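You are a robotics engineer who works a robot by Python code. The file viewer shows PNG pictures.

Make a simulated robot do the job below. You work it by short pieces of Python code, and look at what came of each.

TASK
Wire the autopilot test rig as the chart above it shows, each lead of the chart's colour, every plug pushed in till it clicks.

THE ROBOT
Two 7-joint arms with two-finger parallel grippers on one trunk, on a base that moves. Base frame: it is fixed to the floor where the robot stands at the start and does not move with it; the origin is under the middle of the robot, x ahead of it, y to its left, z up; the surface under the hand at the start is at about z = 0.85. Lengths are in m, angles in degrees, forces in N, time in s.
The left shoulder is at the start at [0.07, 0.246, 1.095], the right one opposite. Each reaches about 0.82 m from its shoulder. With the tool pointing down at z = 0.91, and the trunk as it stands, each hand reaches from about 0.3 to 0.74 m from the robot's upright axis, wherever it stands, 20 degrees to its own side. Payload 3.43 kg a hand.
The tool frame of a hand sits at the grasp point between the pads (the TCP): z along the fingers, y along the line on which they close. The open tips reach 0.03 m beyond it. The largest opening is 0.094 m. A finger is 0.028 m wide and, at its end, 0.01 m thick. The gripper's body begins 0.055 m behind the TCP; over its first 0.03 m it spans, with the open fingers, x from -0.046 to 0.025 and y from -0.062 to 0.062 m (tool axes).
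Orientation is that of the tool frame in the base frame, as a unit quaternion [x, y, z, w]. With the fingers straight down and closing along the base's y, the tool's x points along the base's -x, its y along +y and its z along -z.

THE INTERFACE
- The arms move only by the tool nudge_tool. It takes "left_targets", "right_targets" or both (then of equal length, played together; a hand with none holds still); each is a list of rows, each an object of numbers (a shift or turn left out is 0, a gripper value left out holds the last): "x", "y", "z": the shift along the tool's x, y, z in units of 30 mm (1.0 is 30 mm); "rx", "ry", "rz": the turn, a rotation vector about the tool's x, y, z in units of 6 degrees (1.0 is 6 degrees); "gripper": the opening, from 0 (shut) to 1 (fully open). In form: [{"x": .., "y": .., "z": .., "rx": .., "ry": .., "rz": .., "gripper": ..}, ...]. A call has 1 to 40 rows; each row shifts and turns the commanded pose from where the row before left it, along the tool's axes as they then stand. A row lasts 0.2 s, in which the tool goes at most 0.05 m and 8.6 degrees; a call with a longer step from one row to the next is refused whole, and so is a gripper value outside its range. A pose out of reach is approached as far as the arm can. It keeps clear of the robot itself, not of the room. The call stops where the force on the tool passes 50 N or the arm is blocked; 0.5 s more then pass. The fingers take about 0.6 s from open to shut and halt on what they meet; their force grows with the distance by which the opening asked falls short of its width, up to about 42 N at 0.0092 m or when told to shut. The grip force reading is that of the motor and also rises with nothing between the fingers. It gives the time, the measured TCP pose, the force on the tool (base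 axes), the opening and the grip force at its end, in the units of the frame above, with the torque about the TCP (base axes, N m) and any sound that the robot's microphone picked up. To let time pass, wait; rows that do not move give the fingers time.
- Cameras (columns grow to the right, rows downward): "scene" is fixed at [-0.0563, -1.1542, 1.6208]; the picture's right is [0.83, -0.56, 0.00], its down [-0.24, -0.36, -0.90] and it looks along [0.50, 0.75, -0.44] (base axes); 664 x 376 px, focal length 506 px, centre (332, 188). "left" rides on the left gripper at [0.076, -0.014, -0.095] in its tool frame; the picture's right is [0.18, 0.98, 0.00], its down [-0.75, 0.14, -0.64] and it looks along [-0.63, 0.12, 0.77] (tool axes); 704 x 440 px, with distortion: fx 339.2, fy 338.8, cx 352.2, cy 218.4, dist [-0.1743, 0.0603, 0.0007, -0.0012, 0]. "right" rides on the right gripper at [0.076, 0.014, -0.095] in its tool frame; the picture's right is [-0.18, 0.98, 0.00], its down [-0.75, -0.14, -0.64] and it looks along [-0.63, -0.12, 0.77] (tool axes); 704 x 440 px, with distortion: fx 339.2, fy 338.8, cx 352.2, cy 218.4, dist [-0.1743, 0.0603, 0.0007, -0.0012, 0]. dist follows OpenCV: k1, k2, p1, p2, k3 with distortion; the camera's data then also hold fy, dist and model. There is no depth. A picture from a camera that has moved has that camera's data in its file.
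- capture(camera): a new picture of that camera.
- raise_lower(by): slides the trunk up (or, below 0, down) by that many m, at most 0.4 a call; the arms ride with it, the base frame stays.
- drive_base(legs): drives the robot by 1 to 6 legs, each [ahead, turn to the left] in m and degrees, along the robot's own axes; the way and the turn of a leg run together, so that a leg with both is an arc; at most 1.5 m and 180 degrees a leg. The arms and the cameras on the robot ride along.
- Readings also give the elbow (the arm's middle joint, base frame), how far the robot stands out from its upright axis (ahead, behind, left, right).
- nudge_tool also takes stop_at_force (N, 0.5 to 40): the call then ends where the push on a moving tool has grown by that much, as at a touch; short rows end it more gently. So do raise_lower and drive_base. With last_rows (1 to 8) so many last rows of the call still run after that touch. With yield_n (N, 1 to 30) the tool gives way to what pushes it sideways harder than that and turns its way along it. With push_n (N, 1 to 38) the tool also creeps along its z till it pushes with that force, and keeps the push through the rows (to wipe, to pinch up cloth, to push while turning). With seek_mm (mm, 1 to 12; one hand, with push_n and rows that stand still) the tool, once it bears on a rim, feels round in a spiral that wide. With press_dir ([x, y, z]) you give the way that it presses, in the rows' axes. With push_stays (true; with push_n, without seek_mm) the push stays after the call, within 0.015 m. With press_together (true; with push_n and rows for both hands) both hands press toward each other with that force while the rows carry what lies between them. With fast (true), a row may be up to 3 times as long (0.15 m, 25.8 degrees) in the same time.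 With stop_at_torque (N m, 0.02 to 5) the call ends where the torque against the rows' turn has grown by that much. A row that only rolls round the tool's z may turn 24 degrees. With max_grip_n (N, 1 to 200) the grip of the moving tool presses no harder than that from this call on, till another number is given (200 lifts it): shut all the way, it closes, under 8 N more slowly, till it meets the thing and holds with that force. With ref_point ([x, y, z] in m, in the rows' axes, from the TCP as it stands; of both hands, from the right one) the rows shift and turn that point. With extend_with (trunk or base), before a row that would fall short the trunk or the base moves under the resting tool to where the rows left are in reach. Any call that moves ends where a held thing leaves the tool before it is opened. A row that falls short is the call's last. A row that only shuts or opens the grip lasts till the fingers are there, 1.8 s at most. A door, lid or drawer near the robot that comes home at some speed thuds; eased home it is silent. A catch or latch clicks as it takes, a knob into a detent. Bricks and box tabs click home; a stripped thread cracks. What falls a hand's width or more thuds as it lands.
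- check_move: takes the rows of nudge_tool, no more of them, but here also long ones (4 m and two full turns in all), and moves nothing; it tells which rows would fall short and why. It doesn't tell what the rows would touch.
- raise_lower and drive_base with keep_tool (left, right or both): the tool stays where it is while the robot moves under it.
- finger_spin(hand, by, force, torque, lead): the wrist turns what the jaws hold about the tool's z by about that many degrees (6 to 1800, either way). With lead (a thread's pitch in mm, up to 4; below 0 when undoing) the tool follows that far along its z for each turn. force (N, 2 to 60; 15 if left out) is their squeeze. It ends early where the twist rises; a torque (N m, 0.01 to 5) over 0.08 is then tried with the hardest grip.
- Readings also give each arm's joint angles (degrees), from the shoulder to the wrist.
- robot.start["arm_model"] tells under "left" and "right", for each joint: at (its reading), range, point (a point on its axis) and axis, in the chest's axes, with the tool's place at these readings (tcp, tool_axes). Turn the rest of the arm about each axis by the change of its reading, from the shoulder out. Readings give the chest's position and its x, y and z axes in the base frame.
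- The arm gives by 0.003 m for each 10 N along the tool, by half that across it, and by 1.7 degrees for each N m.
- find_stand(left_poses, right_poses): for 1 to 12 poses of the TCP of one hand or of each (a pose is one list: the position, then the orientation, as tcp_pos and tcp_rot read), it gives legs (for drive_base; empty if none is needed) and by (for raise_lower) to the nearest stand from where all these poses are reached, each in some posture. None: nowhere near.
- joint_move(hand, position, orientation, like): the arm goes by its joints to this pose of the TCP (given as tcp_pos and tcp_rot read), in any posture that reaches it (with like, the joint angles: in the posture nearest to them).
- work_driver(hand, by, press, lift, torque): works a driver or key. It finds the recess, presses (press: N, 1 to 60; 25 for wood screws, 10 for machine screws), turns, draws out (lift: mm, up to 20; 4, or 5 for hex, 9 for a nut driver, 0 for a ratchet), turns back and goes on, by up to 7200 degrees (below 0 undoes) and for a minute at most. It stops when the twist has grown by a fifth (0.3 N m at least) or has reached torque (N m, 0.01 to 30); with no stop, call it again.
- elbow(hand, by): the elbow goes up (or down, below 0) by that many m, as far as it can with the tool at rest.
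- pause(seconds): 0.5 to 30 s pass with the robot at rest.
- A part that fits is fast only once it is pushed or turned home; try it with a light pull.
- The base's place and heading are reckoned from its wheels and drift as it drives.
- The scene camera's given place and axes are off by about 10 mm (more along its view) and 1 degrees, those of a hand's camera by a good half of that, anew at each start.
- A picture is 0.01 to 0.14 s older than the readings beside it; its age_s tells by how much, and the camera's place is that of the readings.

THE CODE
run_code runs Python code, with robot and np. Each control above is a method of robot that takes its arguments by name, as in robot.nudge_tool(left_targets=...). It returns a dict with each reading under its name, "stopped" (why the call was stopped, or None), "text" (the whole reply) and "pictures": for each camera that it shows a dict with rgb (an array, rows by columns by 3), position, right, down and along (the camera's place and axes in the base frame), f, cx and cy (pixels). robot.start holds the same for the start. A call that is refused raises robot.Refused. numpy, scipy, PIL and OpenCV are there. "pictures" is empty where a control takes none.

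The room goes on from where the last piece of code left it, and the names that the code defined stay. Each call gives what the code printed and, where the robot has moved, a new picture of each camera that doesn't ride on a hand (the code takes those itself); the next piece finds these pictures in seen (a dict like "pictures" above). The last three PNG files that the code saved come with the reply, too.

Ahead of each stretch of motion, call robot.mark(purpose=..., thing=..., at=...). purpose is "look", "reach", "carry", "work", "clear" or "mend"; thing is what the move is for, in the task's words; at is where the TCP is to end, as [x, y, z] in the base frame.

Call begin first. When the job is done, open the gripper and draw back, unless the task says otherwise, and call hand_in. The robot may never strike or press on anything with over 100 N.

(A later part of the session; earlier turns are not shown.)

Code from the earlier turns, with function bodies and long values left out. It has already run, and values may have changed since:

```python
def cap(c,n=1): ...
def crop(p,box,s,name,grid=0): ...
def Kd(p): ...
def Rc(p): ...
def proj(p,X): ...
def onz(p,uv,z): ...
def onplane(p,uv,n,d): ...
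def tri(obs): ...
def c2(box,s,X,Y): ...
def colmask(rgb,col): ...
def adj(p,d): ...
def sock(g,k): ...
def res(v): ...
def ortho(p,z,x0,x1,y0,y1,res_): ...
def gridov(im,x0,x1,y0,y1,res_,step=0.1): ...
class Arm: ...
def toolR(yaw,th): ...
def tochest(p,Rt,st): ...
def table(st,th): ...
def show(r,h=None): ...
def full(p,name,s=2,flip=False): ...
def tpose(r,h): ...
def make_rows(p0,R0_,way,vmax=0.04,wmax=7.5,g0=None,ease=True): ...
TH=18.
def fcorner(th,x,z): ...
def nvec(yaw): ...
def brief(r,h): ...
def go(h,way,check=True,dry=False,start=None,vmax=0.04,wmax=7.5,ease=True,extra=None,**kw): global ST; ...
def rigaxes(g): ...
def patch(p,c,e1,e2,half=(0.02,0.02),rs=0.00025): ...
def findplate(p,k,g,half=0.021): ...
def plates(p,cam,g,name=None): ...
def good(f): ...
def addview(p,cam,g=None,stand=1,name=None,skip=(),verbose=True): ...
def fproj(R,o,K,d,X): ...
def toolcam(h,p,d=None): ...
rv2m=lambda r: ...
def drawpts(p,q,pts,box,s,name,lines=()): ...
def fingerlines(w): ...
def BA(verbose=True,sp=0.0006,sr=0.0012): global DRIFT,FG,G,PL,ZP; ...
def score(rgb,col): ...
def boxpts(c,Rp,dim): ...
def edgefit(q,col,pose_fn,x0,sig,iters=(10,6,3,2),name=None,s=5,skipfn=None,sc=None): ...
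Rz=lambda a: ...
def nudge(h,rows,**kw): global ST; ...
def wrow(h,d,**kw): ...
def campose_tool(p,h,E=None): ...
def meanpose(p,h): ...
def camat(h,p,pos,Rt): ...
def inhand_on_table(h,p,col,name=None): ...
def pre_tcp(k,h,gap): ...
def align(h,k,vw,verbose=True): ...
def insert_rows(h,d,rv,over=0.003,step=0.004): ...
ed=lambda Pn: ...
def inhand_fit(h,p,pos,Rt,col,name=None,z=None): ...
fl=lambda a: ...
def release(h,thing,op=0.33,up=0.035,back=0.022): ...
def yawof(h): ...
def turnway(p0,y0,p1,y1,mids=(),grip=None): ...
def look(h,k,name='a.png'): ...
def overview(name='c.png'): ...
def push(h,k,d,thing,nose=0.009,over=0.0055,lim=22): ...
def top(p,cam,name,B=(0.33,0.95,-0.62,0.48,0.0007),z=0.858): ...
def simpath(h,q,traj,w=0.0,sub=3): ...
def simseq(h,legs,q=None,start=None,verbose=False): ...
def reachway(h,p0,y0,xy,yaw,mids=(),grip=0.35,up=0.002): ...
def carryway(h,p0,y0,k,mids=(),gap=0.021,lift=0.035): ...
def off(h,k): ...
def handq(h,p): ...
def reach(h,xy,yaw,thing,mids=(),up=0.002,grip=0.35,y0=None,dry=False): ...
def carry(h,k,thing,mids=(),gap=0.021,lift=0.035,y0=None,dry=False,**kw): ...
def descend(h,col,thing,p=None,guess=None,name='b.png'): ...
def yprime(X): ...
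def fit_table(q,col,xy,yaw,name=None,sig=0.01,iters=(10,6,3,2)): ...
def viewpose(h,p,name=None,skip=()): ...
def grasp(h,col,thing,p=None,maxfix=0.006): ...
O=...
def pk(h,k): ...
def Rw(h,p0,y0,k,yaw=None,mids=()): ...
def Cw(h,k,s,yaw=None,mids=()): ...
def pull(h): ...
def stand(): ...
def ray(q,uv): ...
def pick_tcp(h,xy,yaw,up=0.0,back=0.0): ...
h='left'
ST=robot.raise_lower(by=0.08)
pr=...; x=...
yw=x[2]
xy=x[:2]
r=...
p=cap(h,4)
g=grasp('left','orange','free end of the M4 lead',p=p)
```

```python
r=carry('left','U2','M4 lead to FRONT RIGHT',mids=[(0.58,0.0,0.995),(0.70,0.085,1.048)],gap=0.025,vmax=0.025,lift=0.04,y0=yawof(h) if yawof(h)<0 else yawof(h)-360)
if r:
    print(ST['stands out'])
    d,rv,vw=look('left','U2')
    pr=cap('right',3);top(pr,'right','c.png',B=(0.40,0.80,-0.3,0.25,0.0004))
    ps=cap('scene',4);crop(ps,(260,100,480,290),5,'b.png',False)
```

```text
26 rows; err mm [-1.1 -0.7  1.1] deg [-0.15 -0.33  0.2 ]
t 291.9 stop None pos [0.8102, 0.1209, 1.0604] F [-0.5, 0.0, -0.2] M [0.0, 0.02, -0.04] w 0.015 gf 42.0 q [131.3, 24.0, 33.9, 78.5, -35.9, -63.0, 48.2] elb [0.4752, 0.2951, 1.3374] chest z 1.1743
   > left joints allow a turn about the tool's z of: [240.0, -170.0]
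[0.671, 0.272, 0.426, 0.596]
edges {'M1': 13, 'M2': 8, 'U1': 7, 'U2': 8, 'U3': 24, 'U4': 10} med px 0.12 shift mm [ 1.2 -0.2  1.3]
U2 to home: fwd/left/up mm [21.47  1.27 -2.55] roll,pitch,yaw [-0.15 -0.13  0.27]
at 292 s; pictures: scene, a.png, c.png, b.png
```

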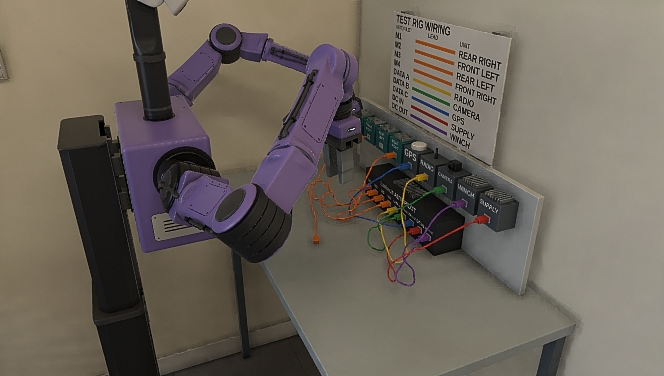

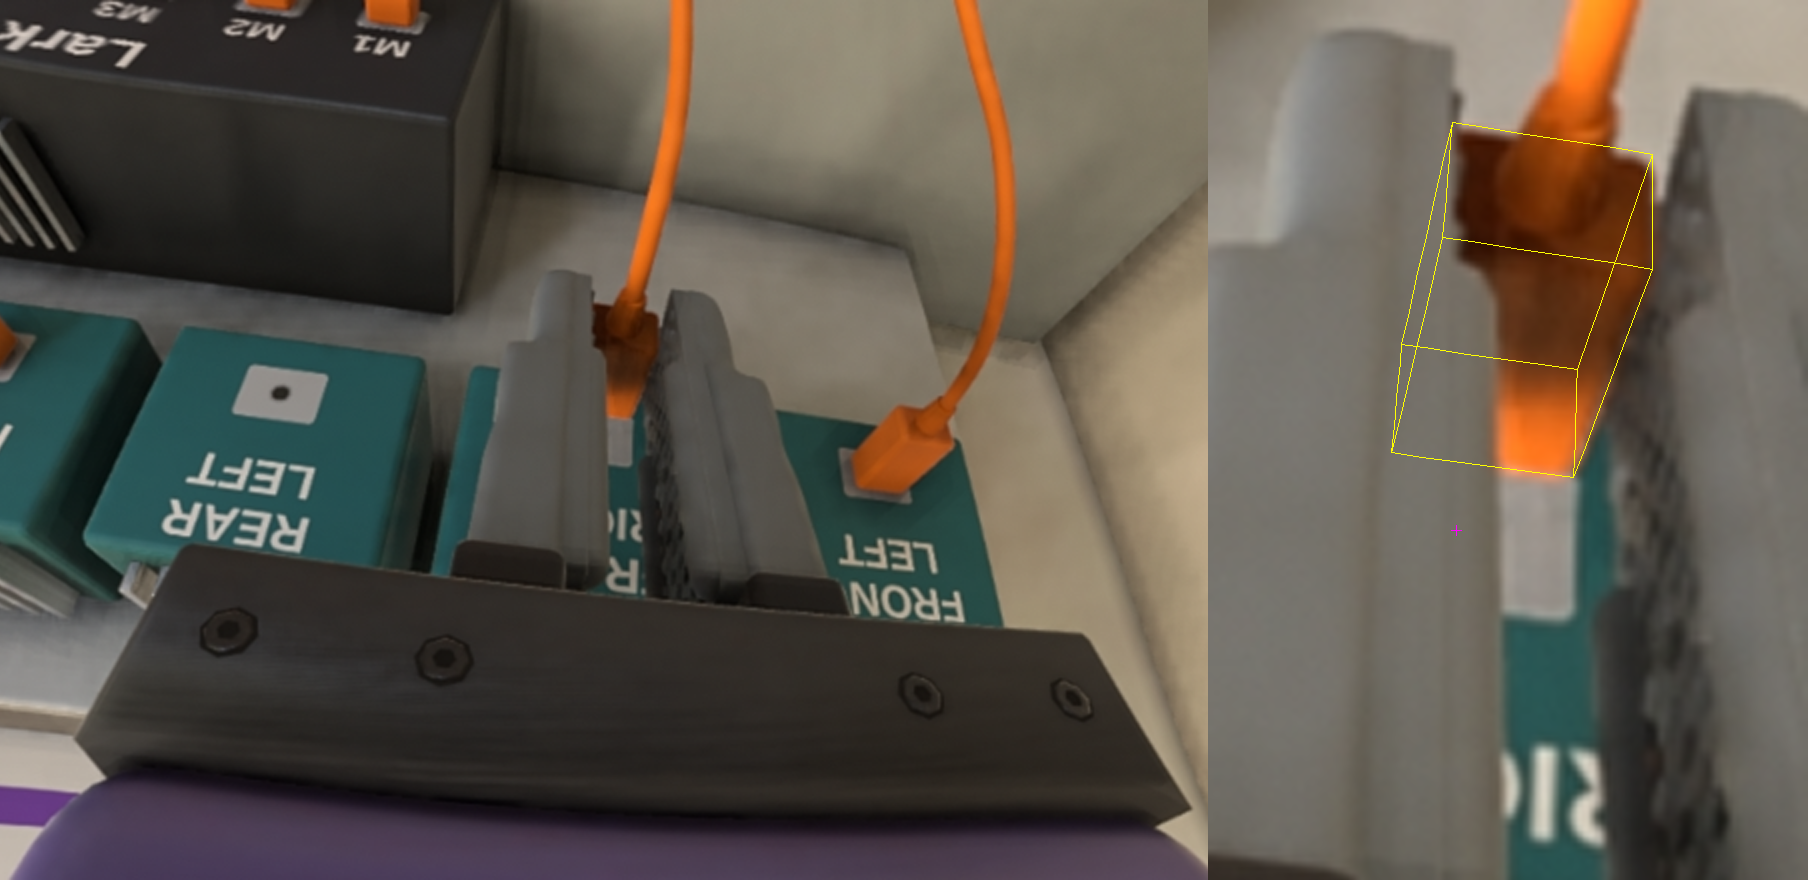

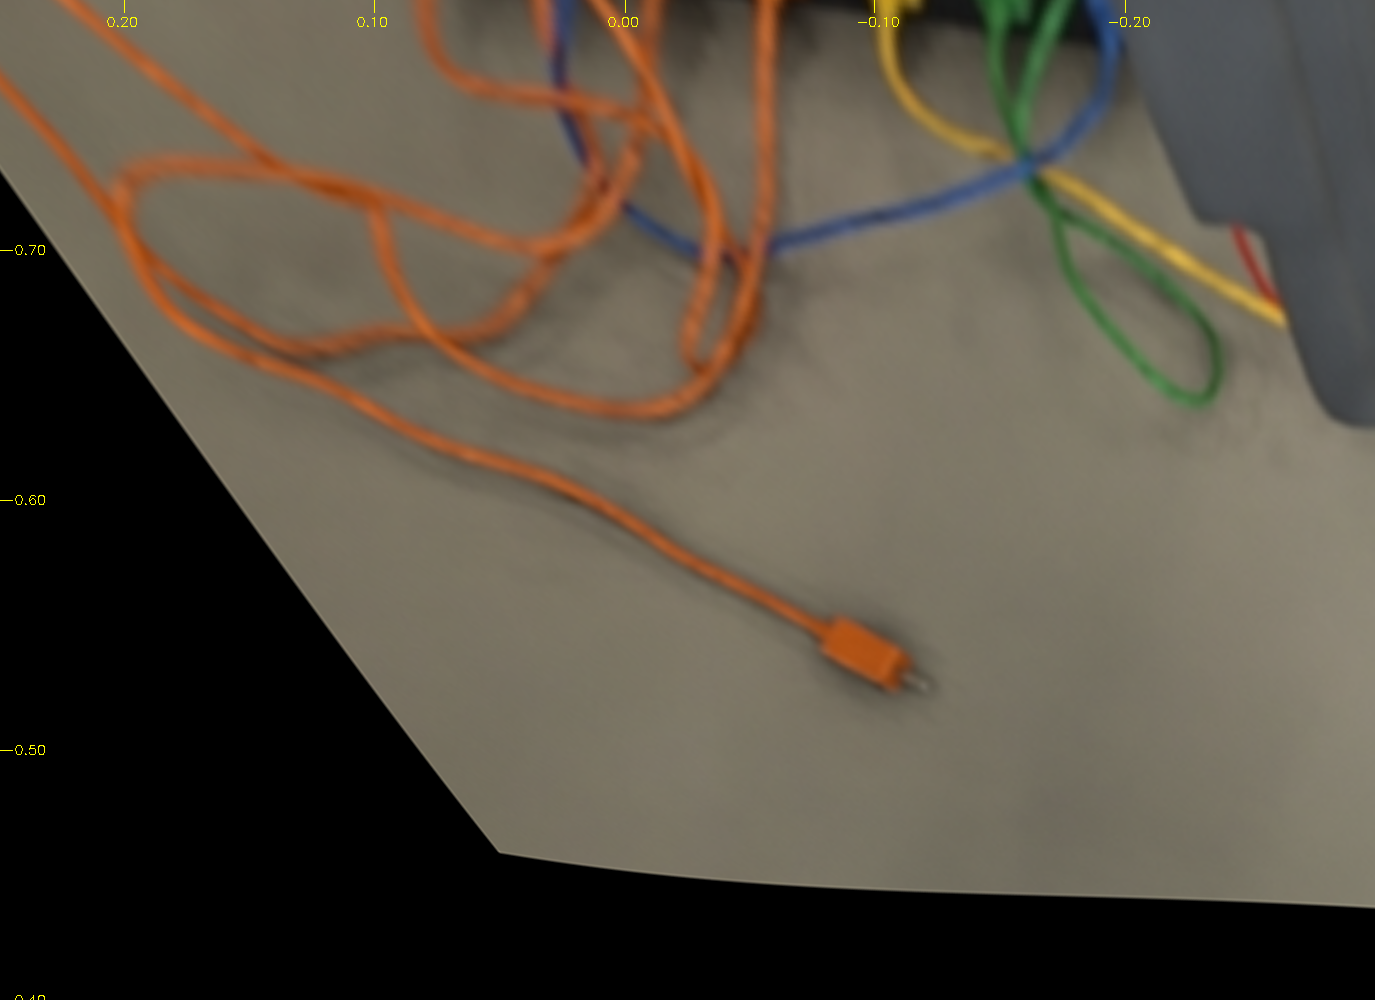

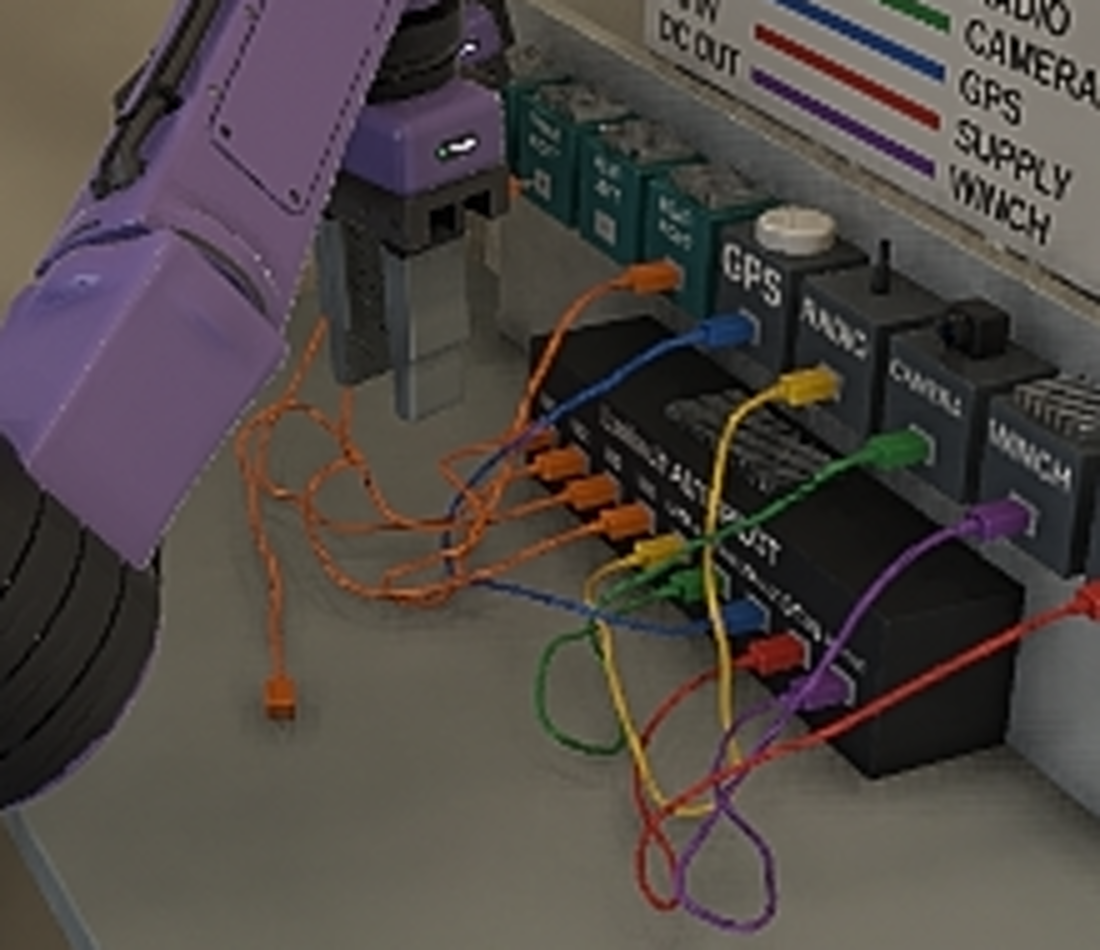

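```python
s=push('left','U2',d,'M4 lead into FRONT RIGHT',nose=0.013)
print(s); d2,rv,vw=look('left','U2')
pr=cap('right',4);x=fit_table(handq('right',pr),'orange',(0.538,-0.096),-118,'b.png',iters=(4,3,2));print(x[:3]);O['o1a']=tuple(x[0])
pU=tpose(ST,h)[0]+[-0.025,0.003,0.03]
simseq(h,[Rw(h,pU,-8,'o1a',O['o1a'][2],[(0.68,0.02,1.07)]),Cw(h,'o1a','U3',O['o1a'][2],[(0.60,-0.05,0.995),(0.71,0.03,1.052)])])
```

```text
t 295.1 stop None pos [0.8327, 0.1193, 1.0588] F [-10.6, 1.0, 1.0] M [0.01, 0.28, -0.02] w 0.015 gf 41.7 q [126.5, 21.4, 35.4, 69.6, -32.6, -66.0, 45.0] elb [0.4885, 0.2799, 1.3191] chest z 1.1748
   > left joints allow a turn about the tool's z of: [230.0, -170.0]
   > heard: snap
moved mm [22.5  1.6 -1.6] wanted [21.5  1.3 -2.6]
t 295.9 stop None pos [0.8324, 0.1193, 1.0583] F [0.9, -0.1, 2.6] M [-0.03, -0.12, -0.01] w 0.015 gf 41.8 q [127.6, 21.9, 34.8, 71.5, -33.8, -64.4, 45.6] elb [0.4853, 0.2827, 1.3196] chest z 1.1758
   > left joints allow a turn about the tool's z of: [230.0, -170.0]
pull N 0.9 gave mm 0.3
True
edges {'U1': 7, 'U3': 24, 'U4': 4} med px 0.12 shift mm [ 0.6 -0.3  0.6]
U2 to home: fwd/left/up mm [-0.32 -0.33 -0.18] roll,pitch,yaw [-0.13 -0.53  0.29]
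(array([   0.5381,   -0.0969, -116.6272]), 0.11108243899111628, 16)
o1a      17 end [105.  19.  57. 105. -56. -52. -23.] err 0.2 margin [ 34.  42.  88.  33. 108. 101. 128.] elbow y max 0.38 z min 0.056
U3       17 end [129.  13.  36.  73. -31. -64.  54.] err 0.2 margin [ 33.  36.  90.  34. 110. 100. 116.] elbow y max 0.363 z min 0.07
at 296 s; pictures: scene, a.png, b.png
```

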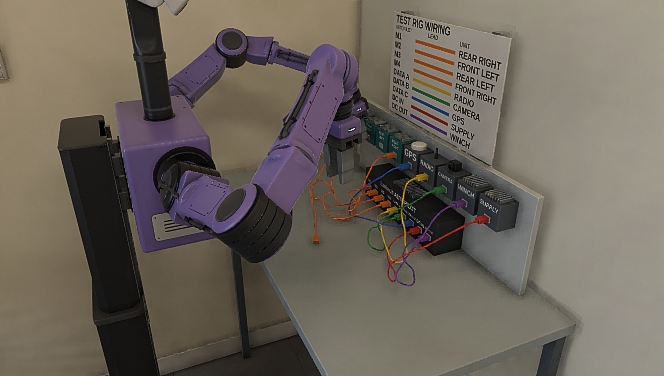

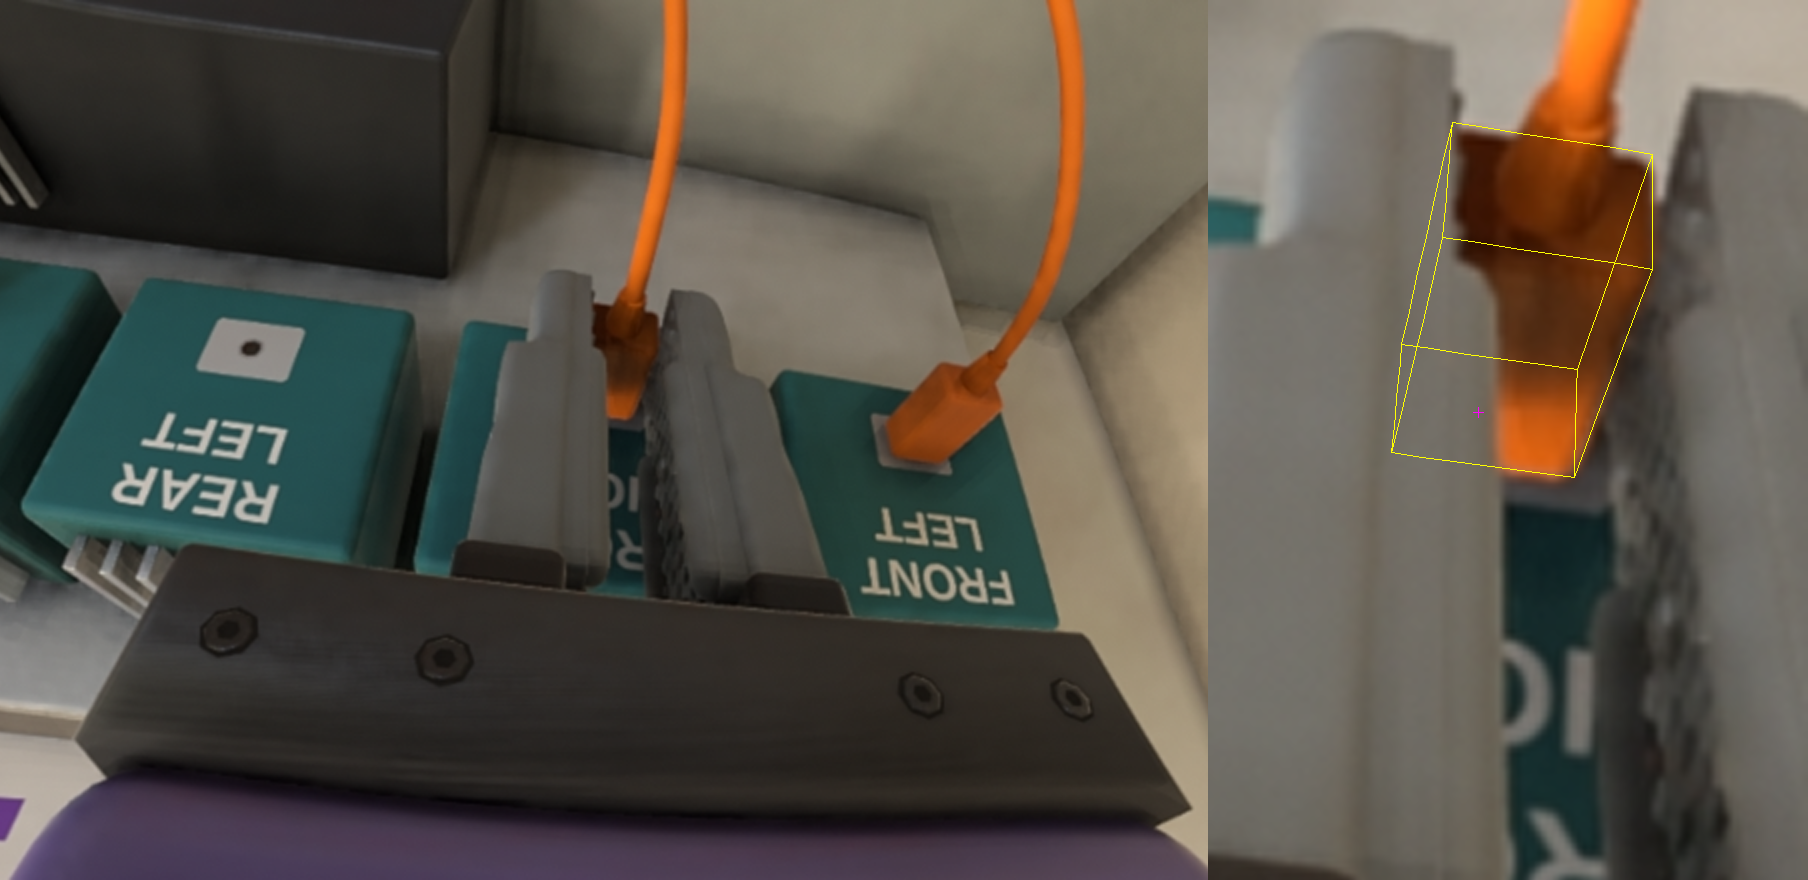

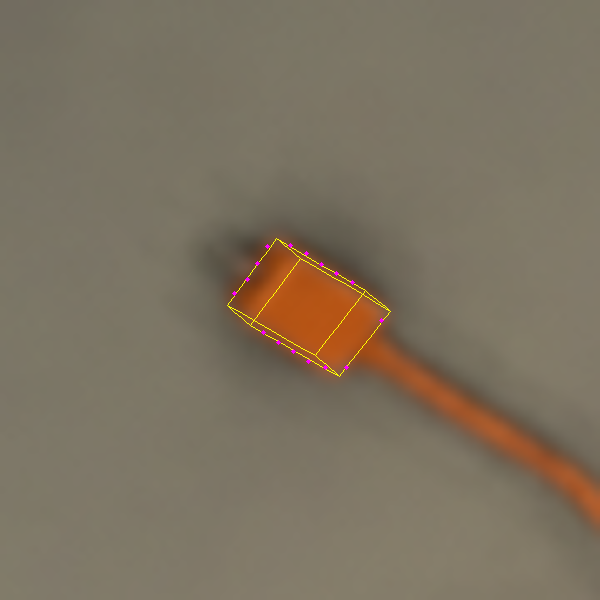

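```python
release('left','M4 lead at FRONT RIGHT',up=0.03,back=0.025)
r=reach('left',O['o1a'][:2],O['o1a'][2],'free end of the M3 lead',mids=[(0.67,0.02,1.07)],up=0.04,grip=0.35)
if r:
    p=cap(h,4);full(p,'a.png');q=handq(h,p)
    x,e,n_,im=fit_table(q,'orange',O['o1a'][:2],O['o1a'][2],'b.png',iters=(6,3,2));print(x,e,n_)
```

```text
t 297.5 stop None pos [0.8071, 0.1236, 1.0871] F [0.2, -0.8, 0.1] M [0.0, -0.02, -0.03] w 0.0307 gf 0.1 q [133.6, 24.8, 35.2, 78.2, -34.3, -67.3, 49.1] elb [0.4686, 0.2998, 1.344] chest z 1.1763
   > left joints allow a turn about the tool's z of: [240.0, -170.0]
16 rows; err mm [-2.   0.9  0.8] deg [-0.14 -0.27 -0.32]
t 301.3 stop None pos [0.5437, -0.0808, 0.9258] F [0.4, -0.9, -0.3] M [-0.02, 0.02, 0.01] w 0.0318 gf 0.1 q [109.4, 22.2, 59.6, 107.7, -51.3, -56.6, -22.6] elb [0.5187, 0.2716, 1.2529] chest z 1.1738
   > left joints allow a turn about the tool's z of: [170.0, -260.0]
[   0.54     -0.0951 -118.2358] 0.14511497068045281 45
at 301 s; pictures: scene, a.png, b.png
```

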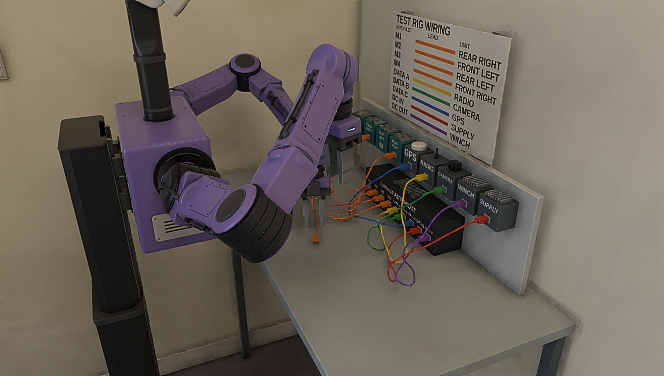

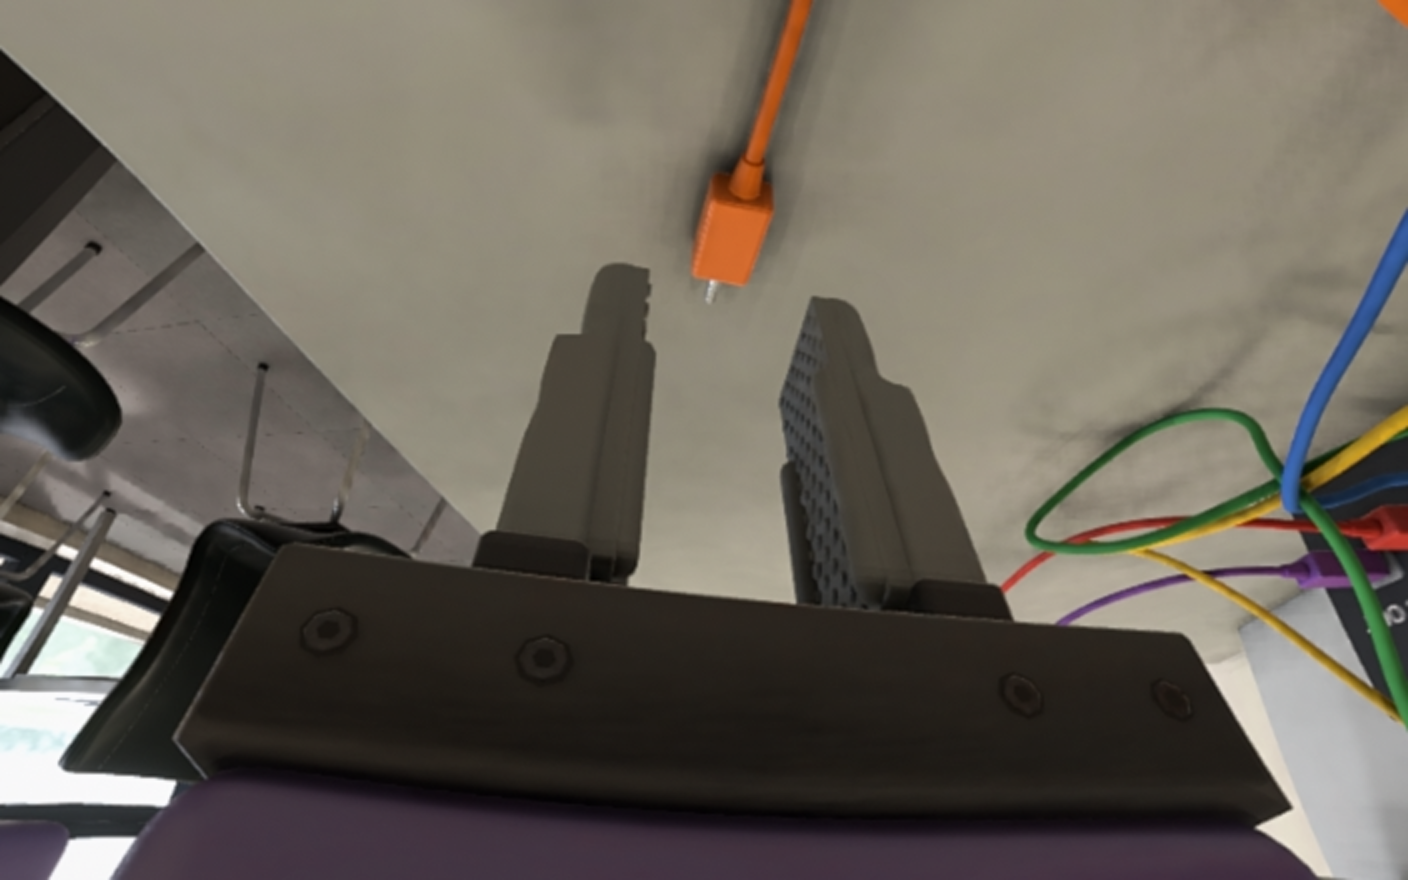

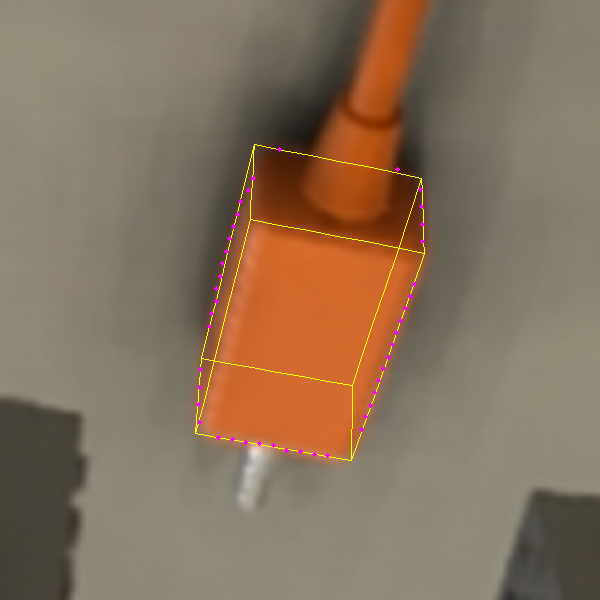

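```python
r=descend('left','orange','free end of the M3 lead',p=p)
if r: g=grasp('left','orange','free end of the M3 lead')
if r and g is not None:
    full(g,'a.png');pr=cap('right',3);top(pr,'right','c.png',B=(0.45,0.90,-0.3,0.3,0.0004))
```

```text
plug [   0.54     -0.0951 -118.2371] 0.17 45
4 rows; err mm [ 1.  -0.3  1.5] deg [0.13 0.32 0.09]
t 302.5 stop None pos [0.5476, -0.0831, 0.8868] F [0.6, 0.3, -0.4] M [0.01, 0.01, 0.01] w 0.0318 gf 0.1 q [104.7, 19.4, 57.4, 103.8, -54.1, -53.5, -25.9] elb [0.5276, 0.2575, 1.2311] chest z 1.1738
   > left joints allow a turn about the tool's z of: [160.0, -260.0]
plug [   0.5402   -0.0943 -119.0076] res 0.16 49 fix mm [-0.3  2.  -2. ] dyaw -0.9
t 303.6 stop None pos [0.5467, -0.0807, 0.8845] F [-0.4, 0.7, 0.0] M [0.01, 0.0, -0.03] w 0.0151 gf 41.6 q [104.6, 19.8, 57.0, 104.1, -54.5, -53.1, -26.0] elb [0.5274, 0.2578, 1.2287] chest z 1.1738
   > left joints allow a turn about the tool's z of: [160.0, -260.0]
in hand (fwd,left,up) mm [ 16.3   0.8 -25. ] rot [ 0.35 -0.04 -0.1 ] L,W [26.  12.9] res 0.21 30
at 304 s; pictures: scene, b.png, a.png, c.png
```

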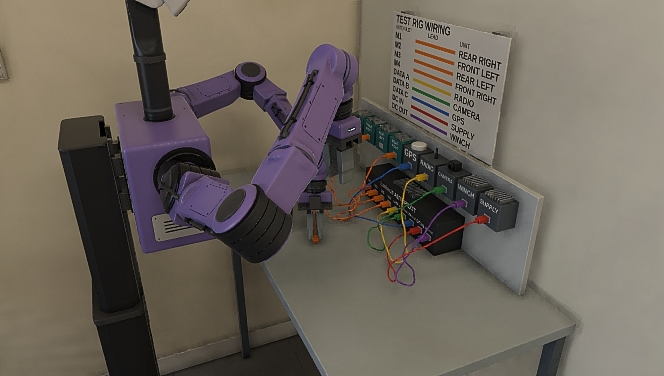

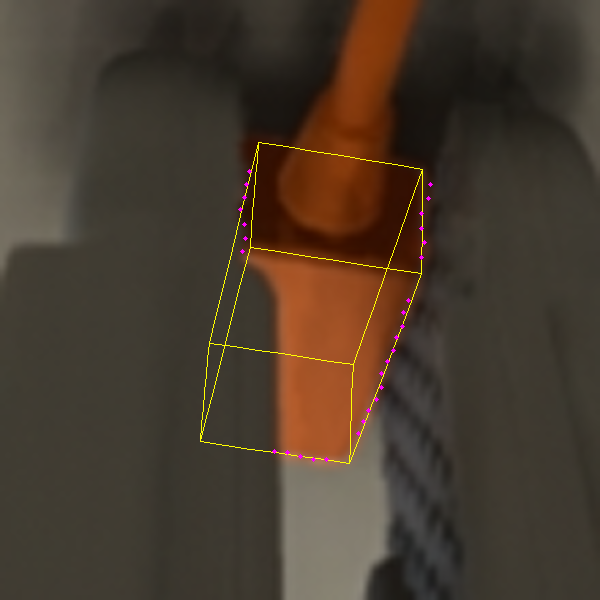

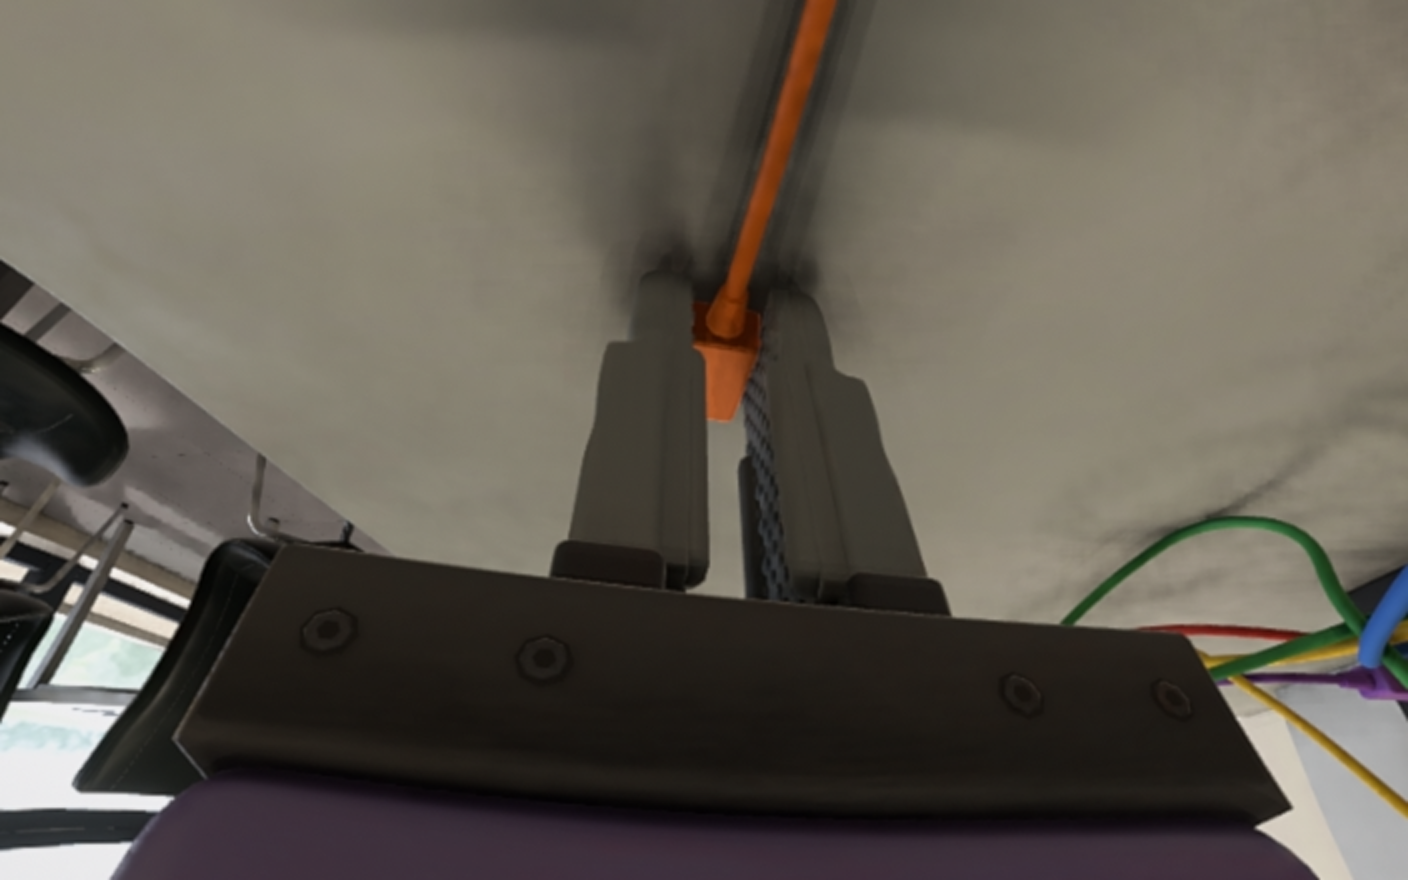

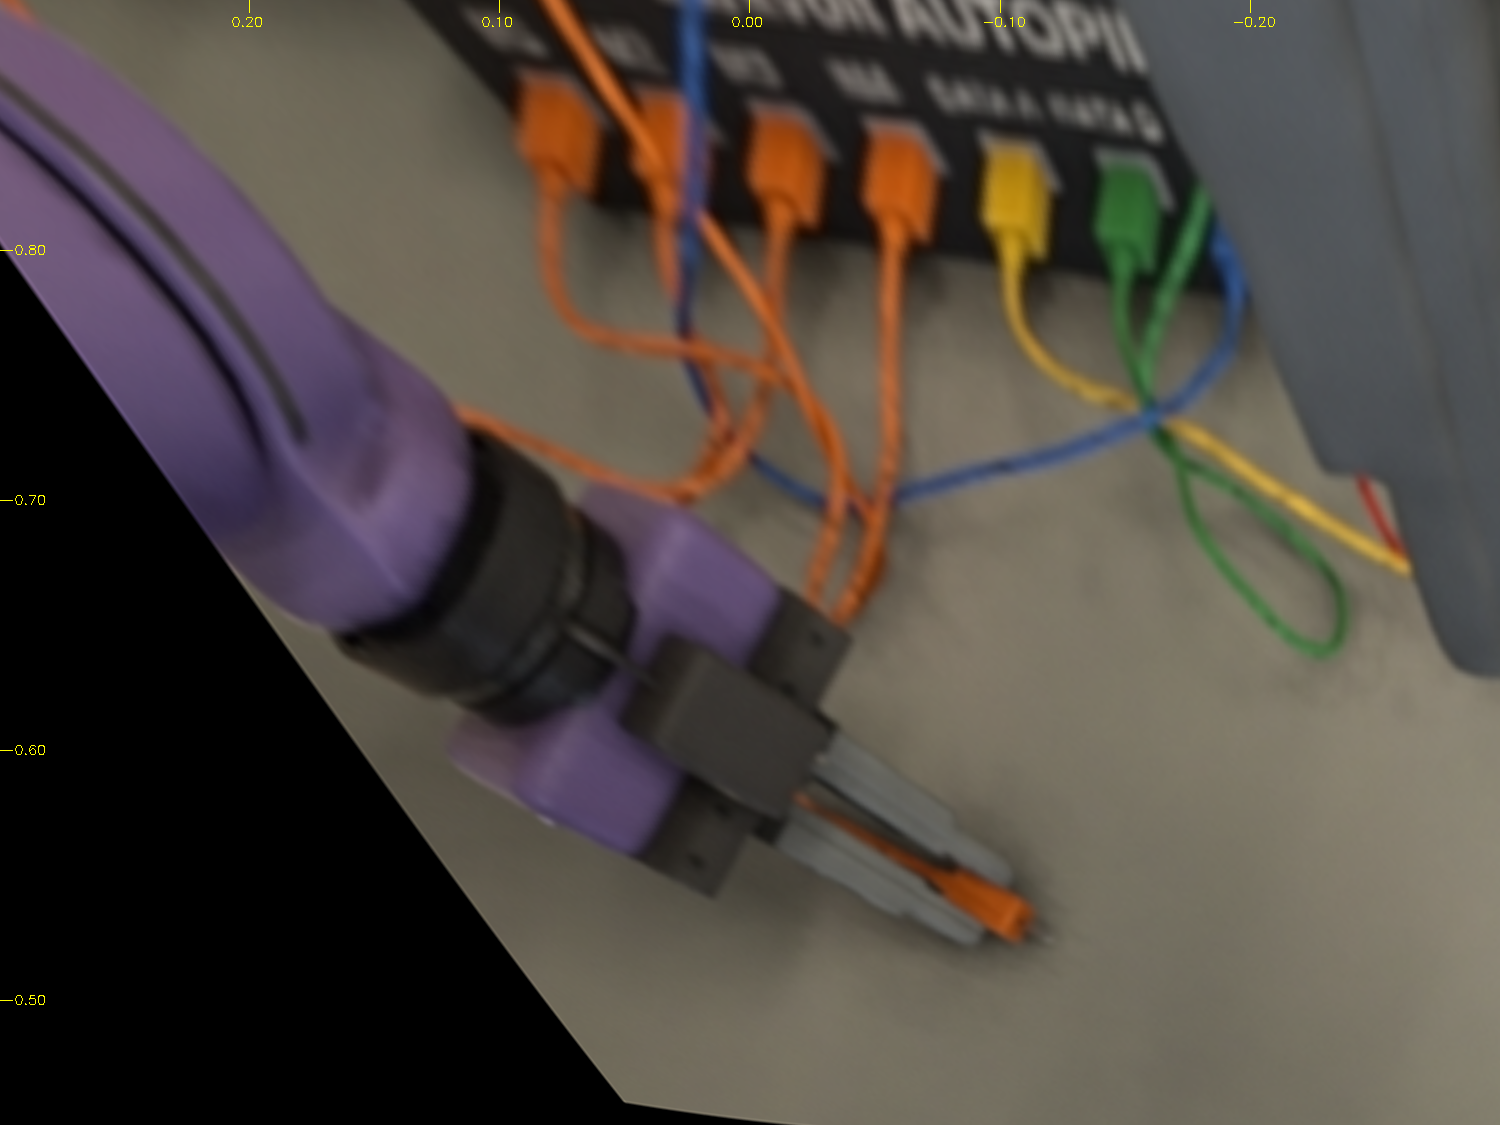

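```python
r=carry('left','U3','M3 lead to REAR LEFT',mids=[(0.60,-0.035,1.005),(0.71,0.04,1.058)],gap=0.025,vmax=0.025,lift=0.04)
if r:
    d,rv,vw=look('left','U3')
    pr=cap('right',3);crop(pr,(440,60,704,330),4,'c.png',False)
    ps=cap('scene',4);crop(ps,(260,100,480,290),5,'b.png',False)
```

```text
18 rows; err mm [-1.   0.1 -2.3] deg [ 0.07  0.11 -0.24]
t 307.8 stop None pos [0.7982, 0.0387, 1.0564] F [0.4, 0.8, 1.0] M [0.0, -0.02, -0.04] w 0.0148 gf 42.3 q [129.4, 13.1, 35.7, 75.1, -32.0, -62.8, 54.1] elb [0.4874, 0.2366, 1.3363] chest z 1.1748
   > left joints allow a turn about the tool's z of: [250.0, -150.0]
edges {'GPS': 12, 'M1': 14, 'M2': 12, 'M3': 12, 'M4': 11, 'U1': 15, 'U2': 8, 'U3': 8, 'U4': 10} med px 0.13 shift mm [ 0.9 -0.   1.1]
U3 to home: fwd/left/up mm [22.13  0.39  1.86] roll,pitch,yaw [-0.08  0.21 -0.24]
at 308 s; pictures: scene, a.png, c.png, b.png
```

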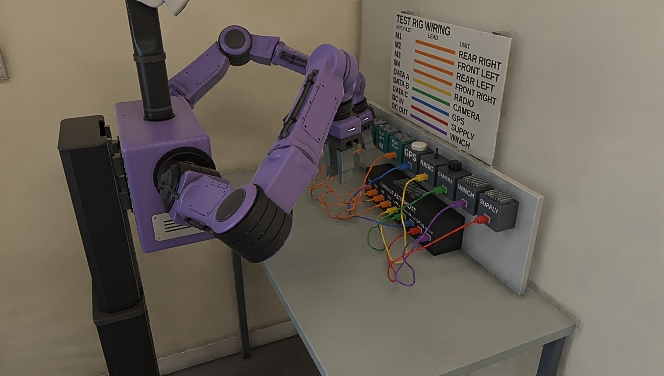

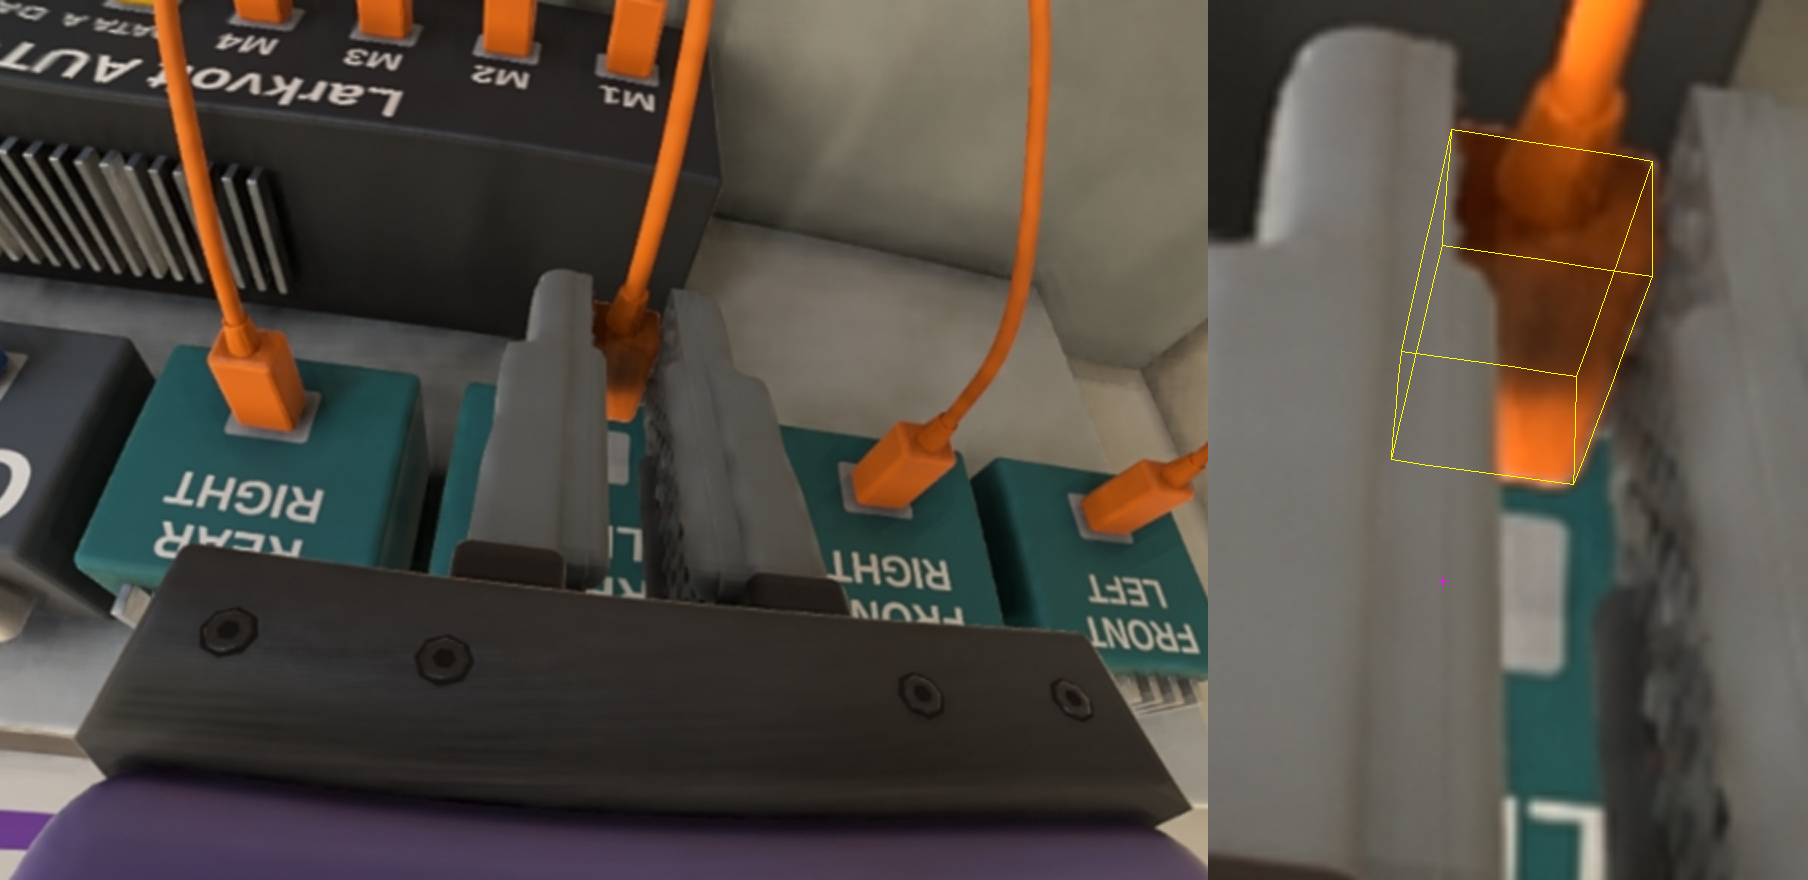

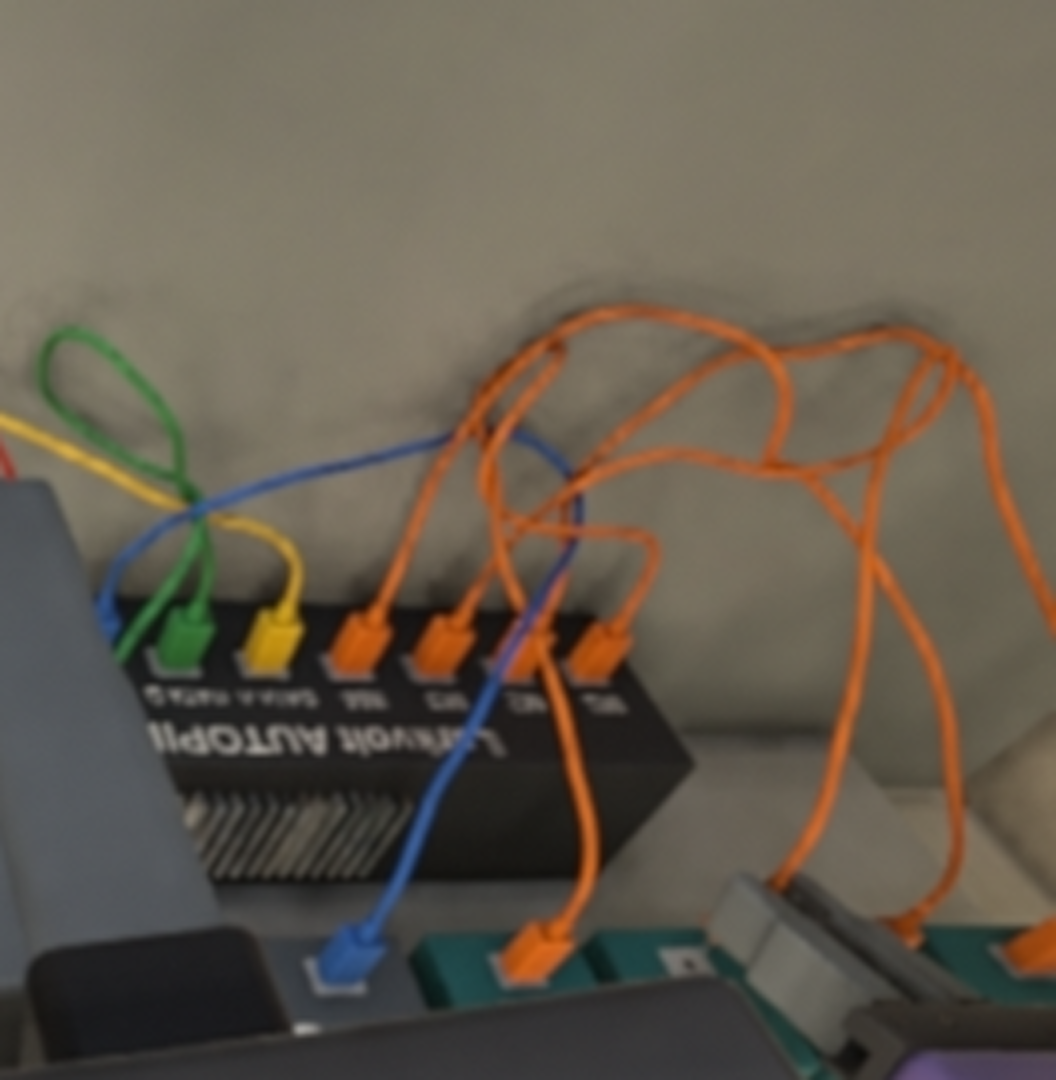

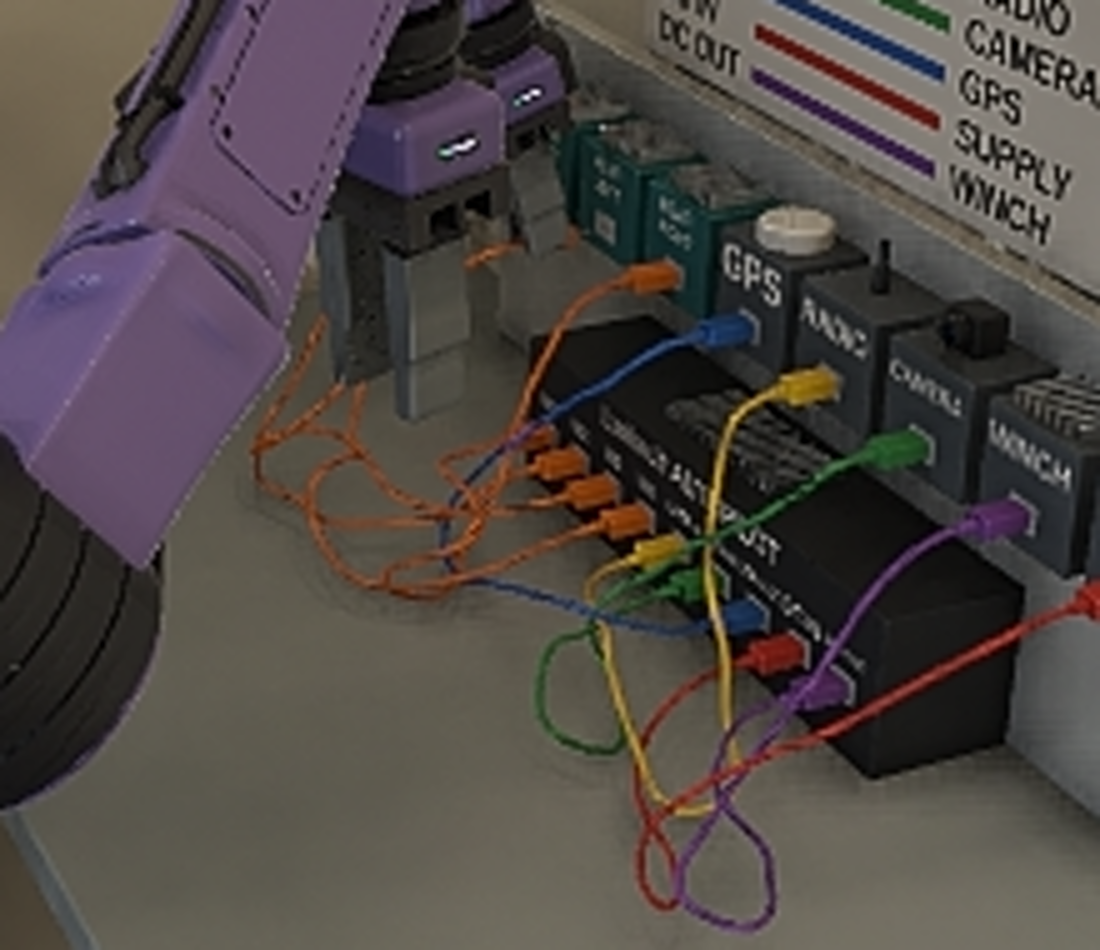

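```python
s=push('left','U3',d,'M3 lead into REAR LEFT',nose=0.013)
print(s); d2,rv,vw=look('left','U3')
```

```text
t 310.4 stop stopped in row 11 (left hand): the force on the tool changed by as much as was asked; the commanded pose now lies on the row's line, as far along as the tool got pos [0.8136, 0.0381, 1.0577] F [2.0, 1.5, -3.2] M [0.03, 0.0, 0.02] w 0.0148 gf 41.8 q [125.7, 12.2, 37.9, 68.5, -30.7, -67.0, 52.9] elb [0.495, 0.2329, 1.3268] chest z 1.1753
   > left joints allow a turn about the tool's z of: [240.0, -150.0]
   > stopped in row 11 (left hand): the force on the tool changed by as much as was asked; the commanded pose now lies on the row's line, as far along as the tool got
moved mm [15.3  1.6  1.3] wanted [22.1  0.4  1.9]
False
edges {'GPS': 8, 'M1': 13, 'M2': 12, 'U1': 15, 'U2': 11, 'U3': 1, 'U4': 10} med px 0.12 shift mm [ 0.9 -0.5  0.3]
U3 to home: fwd/left/up mm [ 6.15 -0.37  1.05] roll,pitch,yaw [-0.11  1.09 -0.26]
at 310 s; pictures: scene, a.png
```

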